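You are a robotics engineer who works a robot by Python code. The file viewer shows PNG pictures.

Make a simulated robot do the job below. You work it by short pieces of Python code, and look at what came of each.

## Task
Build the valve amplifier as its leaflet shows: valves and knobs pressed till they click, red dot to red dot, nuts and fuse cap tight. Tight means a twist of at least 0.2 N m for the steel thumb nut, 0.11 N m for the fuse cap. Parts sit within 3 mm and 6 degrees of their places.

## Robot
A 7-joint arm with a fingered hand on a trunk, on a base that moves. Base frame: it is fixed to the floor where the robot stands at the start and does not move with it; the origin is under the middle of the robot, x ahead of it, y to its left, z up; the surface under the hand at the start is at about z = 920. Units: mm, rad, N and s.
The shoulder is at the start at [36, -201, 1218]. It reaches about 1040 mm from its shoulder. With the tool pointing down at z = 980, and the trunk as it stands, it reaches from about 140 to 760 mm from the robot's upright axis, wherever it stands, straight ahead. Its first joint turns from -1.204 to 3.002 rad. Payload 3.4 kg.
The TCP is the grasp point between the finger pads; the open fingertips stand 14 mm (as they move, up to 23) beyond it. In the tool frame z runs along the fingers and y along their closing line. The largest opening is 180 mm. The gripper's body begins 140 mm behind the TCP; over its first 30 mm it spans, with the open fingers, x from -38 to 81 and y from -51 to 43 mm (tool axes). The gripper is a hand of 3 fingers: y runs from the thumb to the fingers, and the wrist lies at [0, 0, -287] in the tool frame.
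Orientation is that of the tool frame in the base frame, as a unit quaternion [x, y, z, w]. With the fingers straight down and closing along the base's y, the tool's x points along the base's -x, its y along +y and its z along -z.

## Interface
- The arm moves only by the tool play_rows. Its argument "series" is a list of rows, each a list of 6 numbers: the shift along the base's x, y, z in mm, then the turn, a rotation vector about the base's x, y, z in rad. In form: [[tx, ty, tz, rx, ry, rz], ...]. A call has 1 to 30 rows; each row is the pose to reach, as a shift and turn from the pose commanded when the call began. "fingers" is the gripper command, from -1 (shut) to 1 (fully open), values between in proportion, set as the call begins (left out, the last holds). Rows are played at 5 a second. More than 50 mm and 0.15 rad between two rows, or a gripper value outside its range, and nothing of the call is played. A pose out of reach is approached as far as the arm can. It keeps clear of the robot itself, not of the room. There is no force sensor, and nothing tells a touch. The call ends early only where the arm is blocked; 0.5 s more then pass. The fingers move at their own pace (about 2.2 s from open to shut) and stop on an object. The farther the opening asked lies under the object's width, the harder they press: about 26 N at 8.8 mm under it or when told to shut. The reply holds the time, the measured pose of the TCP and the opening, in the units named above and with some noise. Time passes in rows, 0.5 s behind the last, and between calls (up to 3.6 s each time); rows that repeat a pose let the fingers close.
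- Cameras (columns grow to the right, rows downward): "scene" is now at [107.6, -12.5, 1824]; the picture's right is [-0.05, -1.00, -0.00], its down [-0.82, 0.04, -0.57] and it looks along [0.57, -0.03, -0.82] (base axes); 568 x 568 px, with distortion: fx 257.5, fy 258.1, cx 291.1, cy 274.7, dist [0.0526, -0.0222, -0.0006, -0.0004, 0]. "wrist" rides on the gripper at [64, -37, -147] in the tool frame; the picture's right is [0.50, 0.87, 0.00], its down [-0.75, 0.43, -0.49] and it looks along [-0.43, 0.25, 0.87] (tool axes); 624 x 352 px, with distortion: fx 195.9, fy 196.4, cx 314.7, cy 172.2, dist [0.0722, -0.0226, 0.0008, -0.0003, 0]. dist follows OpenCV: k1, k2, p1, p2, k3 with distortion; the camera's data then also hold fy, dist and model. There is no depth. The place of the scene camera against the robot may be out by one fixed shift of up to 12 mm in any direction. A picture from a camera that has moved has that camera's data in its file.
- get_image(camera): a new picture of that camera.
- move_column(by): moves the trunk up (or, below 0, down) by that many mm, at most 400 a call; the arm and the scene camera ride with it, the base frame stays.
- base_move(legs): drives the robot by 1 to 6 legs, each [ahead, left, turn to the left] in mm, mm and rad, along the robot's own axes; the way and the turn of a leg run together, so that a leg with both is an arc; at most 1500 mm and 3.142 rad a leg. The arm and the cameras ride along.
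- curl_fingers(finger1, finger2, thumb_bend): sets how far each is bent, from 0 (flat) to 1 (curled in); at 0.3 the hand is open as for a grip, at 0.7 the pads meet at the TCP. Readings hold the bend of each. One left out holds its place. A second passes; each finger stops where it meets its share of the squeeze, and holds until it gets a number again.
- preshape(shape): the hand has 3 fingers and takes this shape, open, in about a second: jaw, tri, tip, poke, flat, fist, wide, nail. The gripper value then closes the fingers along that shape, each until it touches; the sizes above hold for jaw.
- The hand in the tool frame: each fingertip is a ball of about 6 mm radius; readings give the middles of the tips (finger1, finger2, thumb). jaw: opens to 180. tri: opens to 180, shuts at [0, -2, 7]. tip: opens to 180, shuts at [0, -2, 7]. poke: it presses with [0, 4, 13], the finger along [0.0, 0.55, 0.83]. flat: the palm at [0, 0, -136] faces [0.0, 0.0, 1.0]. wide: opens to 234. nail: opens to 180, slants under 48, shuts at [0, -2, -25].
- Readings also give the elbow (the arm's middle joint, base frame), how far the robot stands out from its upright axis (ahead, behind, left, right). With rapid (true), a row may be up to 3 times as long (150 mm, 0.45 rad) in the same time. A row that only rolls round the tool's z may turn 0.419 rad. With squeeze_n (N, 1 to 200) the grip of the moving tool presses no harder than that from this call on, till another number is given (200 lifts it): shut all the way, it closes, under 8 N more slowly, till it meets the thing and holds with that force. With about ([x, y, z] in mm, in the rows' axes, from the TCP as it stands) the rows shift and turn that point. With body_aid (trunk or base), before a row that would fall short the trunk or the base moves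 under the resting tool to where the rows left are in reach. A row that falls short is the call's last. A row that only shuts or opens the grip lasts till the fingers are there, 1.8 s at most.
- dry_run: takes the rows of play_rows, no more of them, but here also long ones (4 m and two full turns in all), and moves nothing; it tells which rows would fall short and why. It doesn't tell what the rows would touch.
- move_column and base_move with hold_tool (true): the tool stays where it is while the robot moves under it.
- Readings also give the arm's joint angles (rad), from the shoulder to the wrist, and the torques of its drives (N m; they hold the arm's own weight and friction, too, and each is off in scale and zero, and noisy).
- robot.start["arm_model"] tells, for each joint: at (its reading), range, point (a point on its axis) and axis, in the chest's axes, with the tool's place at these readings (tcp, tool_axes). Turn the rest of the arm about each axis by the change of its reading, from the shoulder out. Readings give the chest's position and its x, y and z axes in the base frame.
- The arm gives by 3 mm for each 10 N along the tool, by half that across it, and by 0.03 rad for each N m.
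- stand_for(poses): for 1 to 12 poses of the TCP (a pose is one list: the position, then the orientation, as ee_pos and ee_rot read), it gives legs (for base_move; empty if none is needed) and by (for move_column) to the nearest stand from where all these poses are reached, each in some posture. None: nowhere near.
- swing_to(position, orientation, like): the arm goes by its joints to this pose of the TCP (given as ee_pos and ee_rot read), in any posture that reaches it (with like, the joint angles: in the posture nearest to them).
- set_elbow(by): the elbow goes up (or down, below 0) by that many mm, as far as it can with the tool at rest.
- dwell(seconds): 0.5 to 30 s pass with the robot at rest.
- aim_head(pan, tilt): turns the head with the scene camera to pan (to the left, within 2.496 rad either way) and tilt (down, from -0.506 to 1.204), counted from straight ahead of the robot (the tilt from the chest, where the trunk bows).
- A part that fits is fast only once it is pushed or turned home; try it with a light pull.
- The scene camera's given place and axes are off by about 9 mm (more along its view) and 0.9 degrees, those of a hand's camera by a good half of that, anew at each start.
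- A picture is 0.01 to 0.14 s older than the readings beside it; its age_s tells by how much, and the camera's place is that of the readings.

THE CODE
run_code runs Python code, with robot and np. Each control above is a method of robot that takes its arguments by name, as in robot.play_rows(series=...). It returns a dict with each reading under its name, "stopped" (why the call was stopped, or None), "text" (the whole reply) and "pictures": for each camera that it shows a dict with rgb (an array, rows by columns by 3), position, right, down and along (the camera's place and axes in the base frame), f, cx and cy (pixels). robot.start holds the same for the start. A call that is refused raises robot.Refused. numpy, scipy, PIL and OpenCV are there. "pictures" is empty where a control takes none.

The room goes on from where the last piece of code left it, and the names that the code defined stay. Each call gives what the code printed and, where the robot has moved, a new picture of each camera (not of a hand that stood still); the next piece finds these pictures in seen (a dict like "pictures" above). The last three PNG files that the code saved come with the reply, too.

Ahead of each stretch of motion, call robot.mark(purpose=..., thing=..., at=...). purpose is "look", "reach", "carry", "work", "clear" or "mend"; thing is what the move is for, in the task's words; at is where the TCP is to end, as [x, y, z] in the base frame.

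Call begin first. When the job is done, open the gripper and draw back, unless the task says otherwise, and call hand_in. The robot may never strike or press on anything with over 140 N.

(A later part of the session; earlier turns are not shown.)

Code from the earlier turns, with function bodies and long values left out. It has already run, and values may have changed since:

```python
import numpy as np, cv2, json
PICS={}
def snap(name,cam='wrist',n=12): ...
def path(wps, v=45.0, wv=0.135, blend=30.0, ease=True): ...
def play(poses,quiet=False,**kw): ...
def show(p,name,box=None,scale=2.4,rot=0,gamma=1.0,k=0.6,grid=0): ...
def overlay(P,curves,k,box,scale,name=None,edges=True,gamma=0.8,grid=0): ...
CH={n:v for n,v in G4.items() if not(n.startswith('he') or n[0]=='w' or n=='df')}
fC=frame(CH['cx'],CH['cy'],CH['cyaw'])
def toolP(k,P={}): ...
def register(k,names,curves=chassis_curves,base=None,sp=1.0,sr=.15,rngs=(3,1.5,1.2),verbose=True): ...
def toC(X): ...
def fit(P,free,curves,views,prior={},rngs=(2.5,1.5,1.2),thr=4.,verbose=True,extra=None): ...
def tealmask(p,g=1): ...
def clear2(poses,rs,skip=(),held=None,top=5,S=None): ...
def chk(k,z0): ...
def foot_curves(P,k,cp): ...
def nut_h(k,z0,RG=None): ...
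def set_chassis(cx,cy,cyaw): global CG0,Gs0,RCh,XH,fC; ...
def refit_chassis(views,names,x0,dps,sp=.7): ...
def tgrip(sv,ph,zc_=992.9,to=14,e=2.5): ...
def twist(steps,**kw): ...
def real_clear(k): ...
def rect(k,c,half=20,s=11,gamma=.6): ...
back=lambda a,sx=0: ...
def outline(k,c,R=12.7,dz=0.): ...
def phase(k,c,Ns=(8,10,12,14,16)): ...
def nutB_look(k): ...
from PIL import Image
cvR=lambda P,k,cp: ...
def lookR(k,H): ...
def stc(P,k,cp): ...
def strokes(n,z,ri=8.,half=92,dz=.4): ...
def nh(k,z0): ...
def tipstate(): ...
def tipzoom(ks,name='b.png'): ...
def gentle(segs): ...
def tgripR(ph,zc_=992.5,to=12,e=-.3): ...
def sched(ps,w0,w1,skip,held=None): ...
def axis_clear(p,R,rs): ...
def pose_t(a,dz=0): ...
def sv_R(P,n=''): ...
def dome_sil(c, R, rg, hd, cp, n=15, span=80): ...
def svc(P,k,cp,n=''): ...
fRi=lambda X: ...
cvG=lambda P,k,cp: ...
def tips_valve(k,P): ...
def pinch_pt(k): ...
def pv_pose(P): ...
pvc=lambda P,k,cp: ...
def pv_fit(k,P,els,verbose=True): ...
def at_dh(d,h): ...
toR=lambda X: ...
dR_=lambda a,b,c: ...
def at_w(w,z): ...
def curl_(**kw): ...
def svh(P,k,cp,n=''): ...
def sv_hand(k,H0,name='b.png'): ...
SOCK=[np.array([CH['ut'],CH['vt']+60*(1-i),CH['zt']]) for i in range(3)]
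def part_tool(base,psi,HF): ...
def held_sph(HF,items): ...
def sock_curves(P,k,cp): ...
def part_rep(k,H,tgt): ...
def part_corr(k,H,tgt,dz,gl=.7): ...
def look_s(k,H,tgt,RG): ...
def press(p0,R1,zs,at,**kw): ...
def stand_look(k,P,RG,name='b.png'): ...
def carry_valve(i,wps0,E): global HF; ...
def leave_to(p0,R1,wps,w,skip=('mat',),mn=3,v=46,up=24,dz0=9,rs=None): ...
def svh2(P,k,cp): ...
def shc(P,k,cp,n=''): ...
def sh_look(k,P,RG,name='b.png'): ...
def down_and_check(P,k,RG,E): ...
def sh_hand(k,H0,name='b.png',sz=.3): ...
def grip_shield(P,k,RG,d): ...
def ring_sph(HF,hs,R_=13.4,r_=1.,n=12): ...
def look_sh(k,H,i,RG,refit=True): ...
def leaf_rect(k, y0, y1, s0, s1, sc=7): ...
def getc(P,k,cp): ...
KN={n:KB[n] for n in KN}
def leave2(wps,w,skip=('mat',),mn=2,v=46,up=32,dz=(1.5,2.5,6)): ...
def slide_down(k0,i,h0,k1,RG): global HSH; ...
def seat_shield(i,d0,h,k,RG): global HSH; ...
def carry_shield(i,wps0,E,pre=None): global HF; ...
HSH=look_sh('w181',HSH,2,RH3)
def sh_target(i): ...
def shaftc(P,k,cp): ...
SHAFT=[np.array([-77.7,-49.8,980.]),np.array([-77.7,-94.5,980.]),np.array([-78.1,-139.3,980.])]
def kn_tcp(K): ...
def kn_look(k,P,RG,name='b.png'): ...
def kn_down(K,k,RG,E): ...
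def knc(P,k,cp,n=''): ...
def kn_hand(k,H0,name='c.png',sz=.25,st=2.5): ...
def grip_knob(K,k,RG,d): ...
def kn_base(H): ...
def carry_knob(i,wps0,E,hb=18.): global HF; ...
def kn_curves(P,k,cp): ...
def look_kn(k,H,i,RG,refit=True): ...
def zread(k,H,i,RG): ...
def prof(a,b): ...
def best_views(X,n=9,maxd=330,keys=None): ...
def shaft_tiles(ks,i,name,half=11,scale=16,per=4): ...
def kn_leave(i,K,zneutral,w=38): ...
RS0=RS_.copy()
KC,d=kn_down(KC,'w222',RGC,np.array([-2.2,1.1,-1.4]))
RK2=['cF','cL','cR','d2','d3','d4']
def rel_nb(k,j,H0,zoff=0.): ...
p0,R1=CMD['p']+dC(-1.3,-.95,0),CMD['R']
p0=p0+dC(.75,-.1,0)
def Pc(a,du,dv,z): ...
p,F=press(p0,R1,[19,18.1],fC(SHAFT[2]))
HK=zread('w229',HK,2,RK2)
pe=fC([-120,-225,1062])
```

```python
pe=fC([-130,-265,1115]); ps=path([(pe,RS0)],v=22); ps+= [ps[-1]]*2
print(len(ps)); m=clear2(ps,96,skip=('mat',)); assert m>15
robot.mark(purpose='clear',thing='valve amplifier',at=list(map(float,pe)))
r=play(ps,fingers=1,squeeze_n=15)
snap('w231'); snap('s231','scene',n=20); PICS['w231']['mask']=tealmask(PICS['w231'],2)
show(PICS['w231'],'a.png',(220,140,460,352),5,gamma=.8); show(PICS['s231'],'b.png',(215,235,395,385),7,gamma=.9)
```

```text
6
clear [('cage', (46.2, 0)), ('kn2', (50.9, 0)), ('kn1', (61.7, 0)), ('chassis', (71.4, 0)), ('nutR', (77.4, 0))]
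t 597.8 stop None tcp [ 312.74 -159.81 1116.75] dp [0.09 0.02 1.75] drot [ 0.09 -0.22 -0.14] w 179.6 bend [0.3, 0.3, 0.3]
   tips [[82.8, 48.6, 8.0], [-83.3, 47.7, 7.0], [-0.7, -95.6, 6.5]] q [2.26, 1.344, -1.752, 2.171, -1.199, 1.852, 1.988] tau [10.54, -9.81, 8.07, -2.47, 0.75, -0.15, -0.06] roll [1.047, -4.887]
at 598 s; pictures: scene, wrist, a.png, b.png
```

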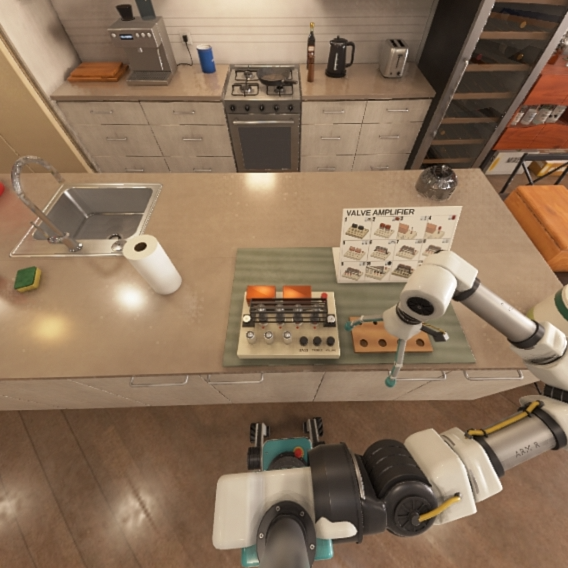

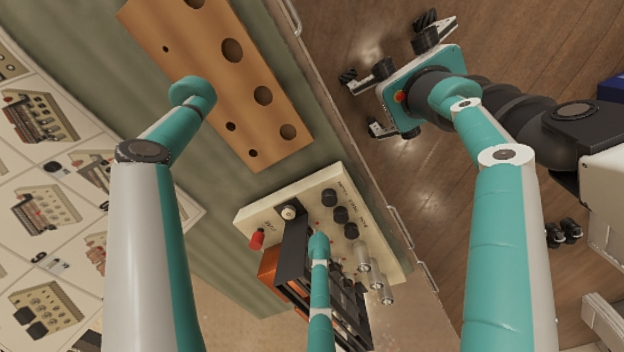

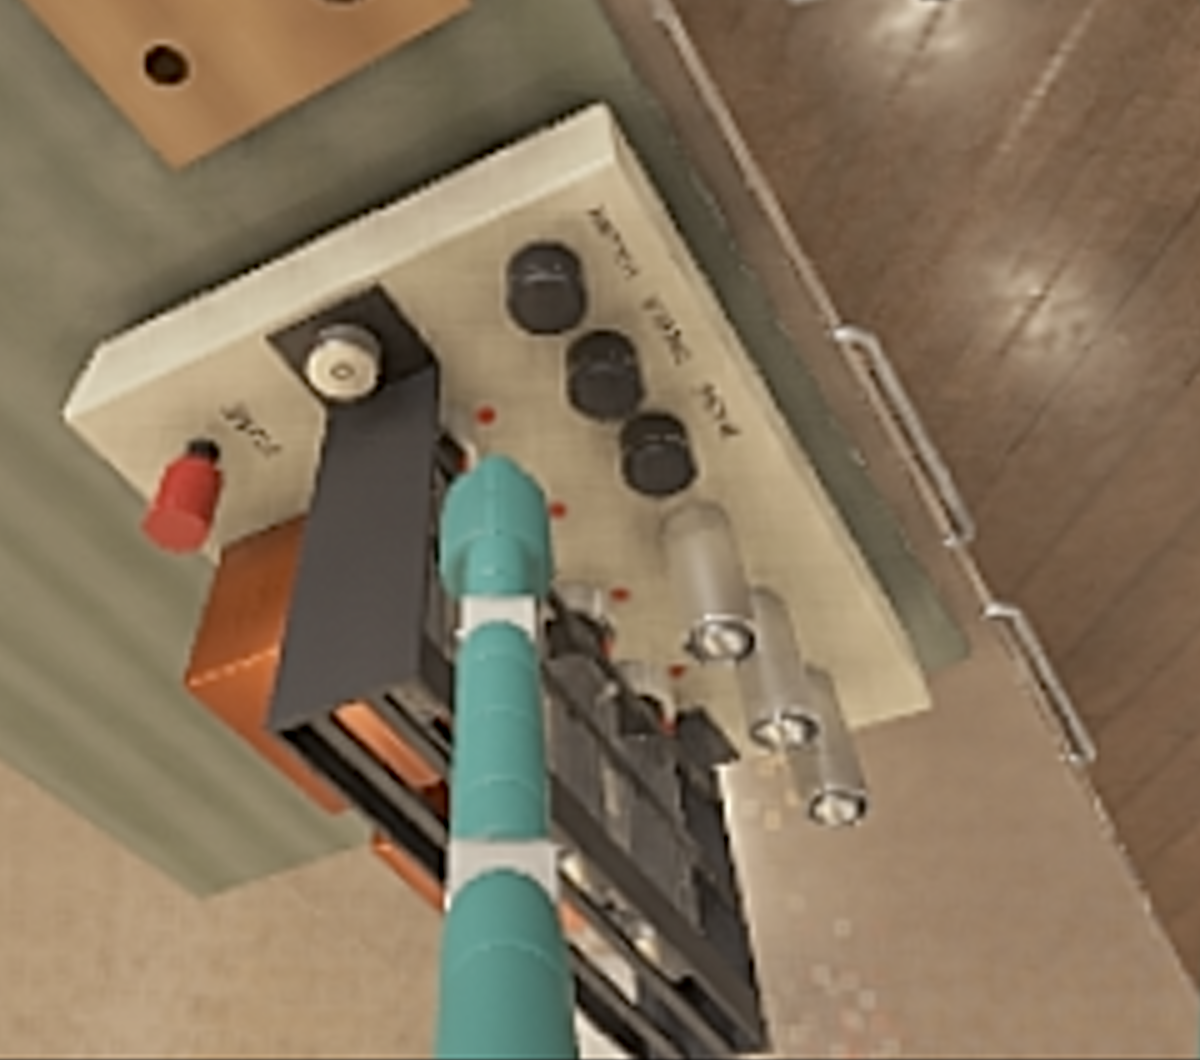

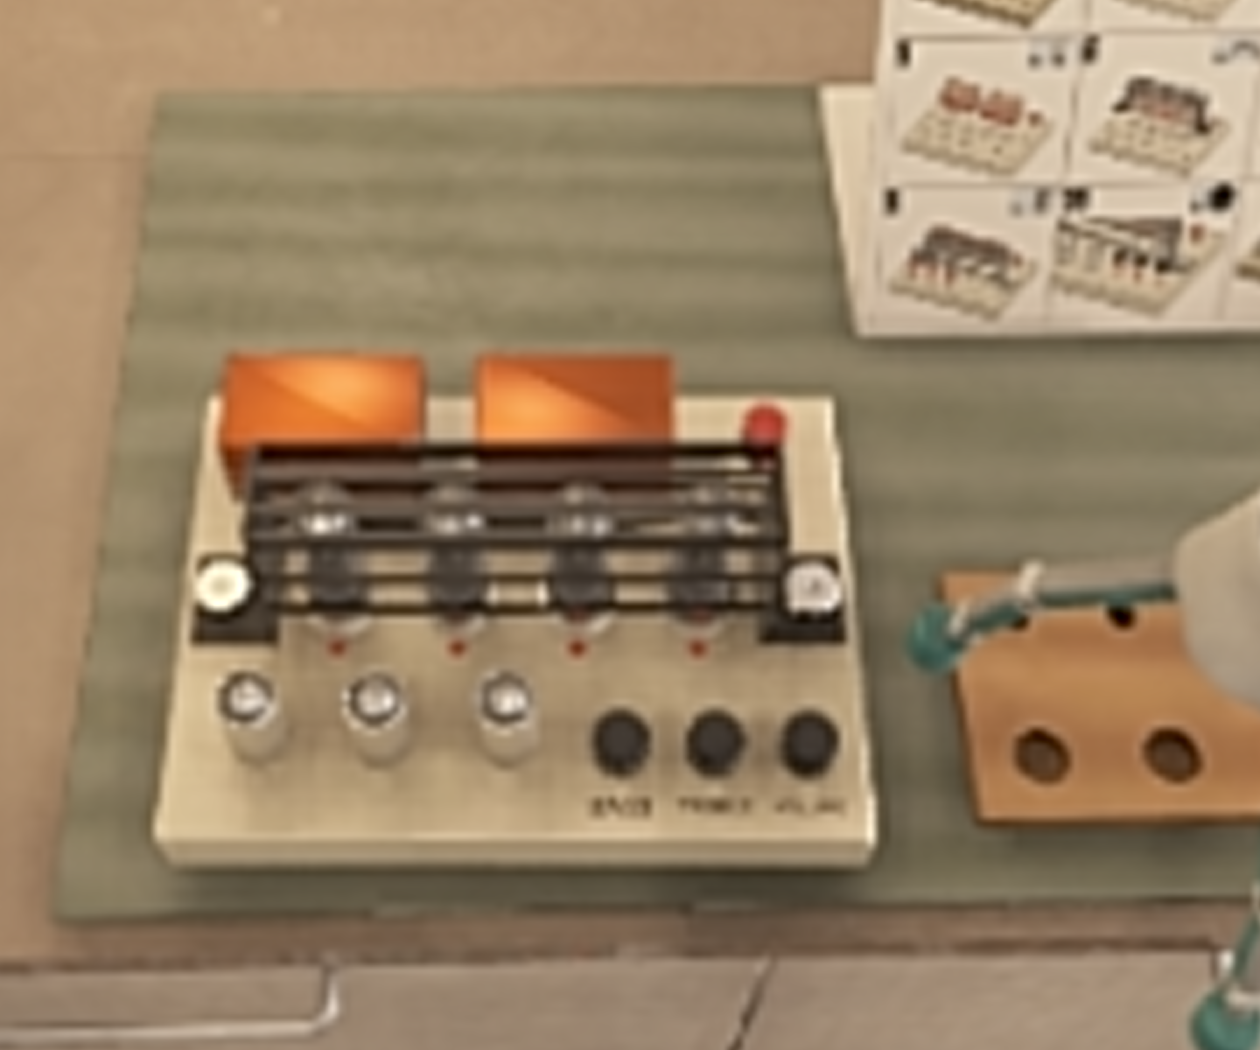

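```python
k='w231'; register(k,['cF','cL','cR','d1','d2','d3','d4','bR'],curves=kn_curves,sp=2,sr=.15,rngs=(3,2,1.2))
allk=[]
for i in range(3):
    x,y,z=fC([-77.8,-50.1-45*i,998.05])
    q=fit({**KN,'x':x,'y':y,'z':z},['x','y'],knc,[k],rngs=(3,2,1.2),verbose=False); print('knob',i,'offset at seated height',np.round(toC(np.array([q['x'],q['y'],q['z']]))-[-77.8,-50.1-45*i,998.05],1)); allk.append(q)
for i in range(3):
    x,y,z=fC([SOCK[i][0],SOCK[i][1],980.])
    try:
        q=fit({**HSH,'x':x,'y':y,'z':z,'rx':0.,'ry':0.},['x','y'],shc,[k],rngs=(2,1.2),verbose=False); print('shield',i,np.round(toC(np.array([q['x'],q['y'],q['z']]))-[SOCK[i][0],SOCK[i][1],980],1)); allk.append(q)
    except Exception as e: print(e)
overlay(CH,lambda P,k,cp:{**{'%d'%i+n:v for i in range(3) for n,v in knc(allk[i],k,cp).items()},**{'%d'%i+n:v for i in range(3,len(allk)) for n,v in shc(allk[i],k,cp).items()}},k,(305,175,415,315),8,'a.png',gamma=.7)
Image.fromarray(np.hstack([show(PICS['s0'],None,(0,120,568,420),1.5),show(PICS['s231'],None,(0,120,568,420),1.5)])).save('b.png')
```

```text
n 134 mad px 0.68 w231_0=0.49(0.50) w231_1=-3.17(0.38) w231_2=1.88(0.78) w231_3=-0.00(0.09) w231_4=0.11(0.13) w231_5=0.07(0.08)
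knob 0 offset at seated height [ 0.9  0.8 -0. ]
knob 1 offset at seated height [ 1.  -0.2 -0. ]
knob 2 offset at seated height [ 0.9 -0.7 -0. ]
shield 0 [ 1.6  1.9 -0. ]
shield 1 [ 0.5  0.9 -0. ]
shield 2 [ 0.8  0.6 -0. ]
at 598 s; pictures: a.png, b.png
```

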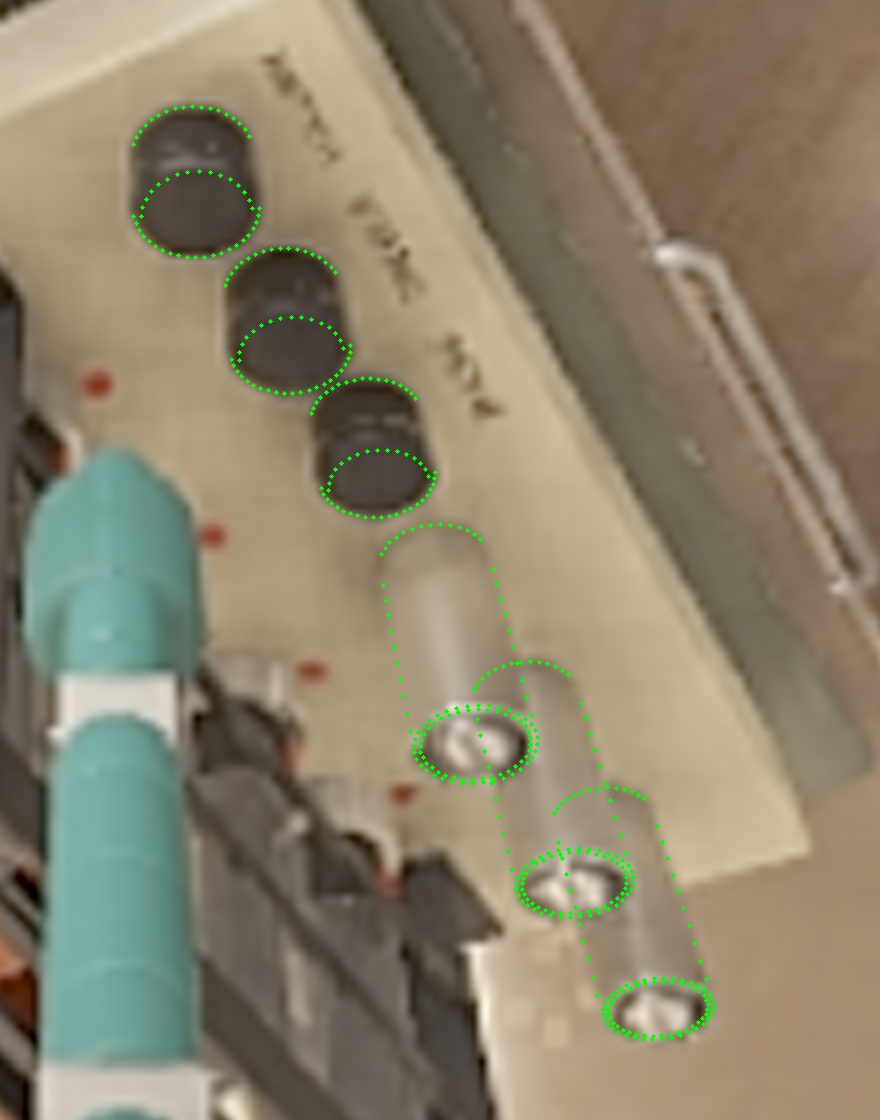

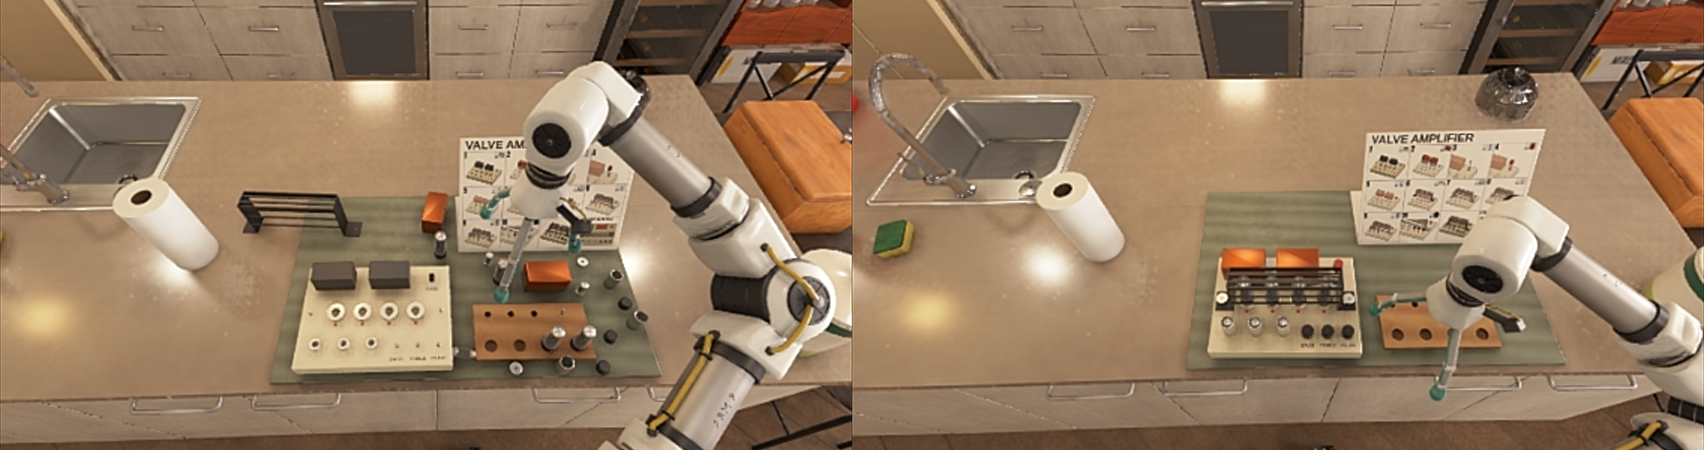

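Request:
hand_in()

```text
Handed in.
```

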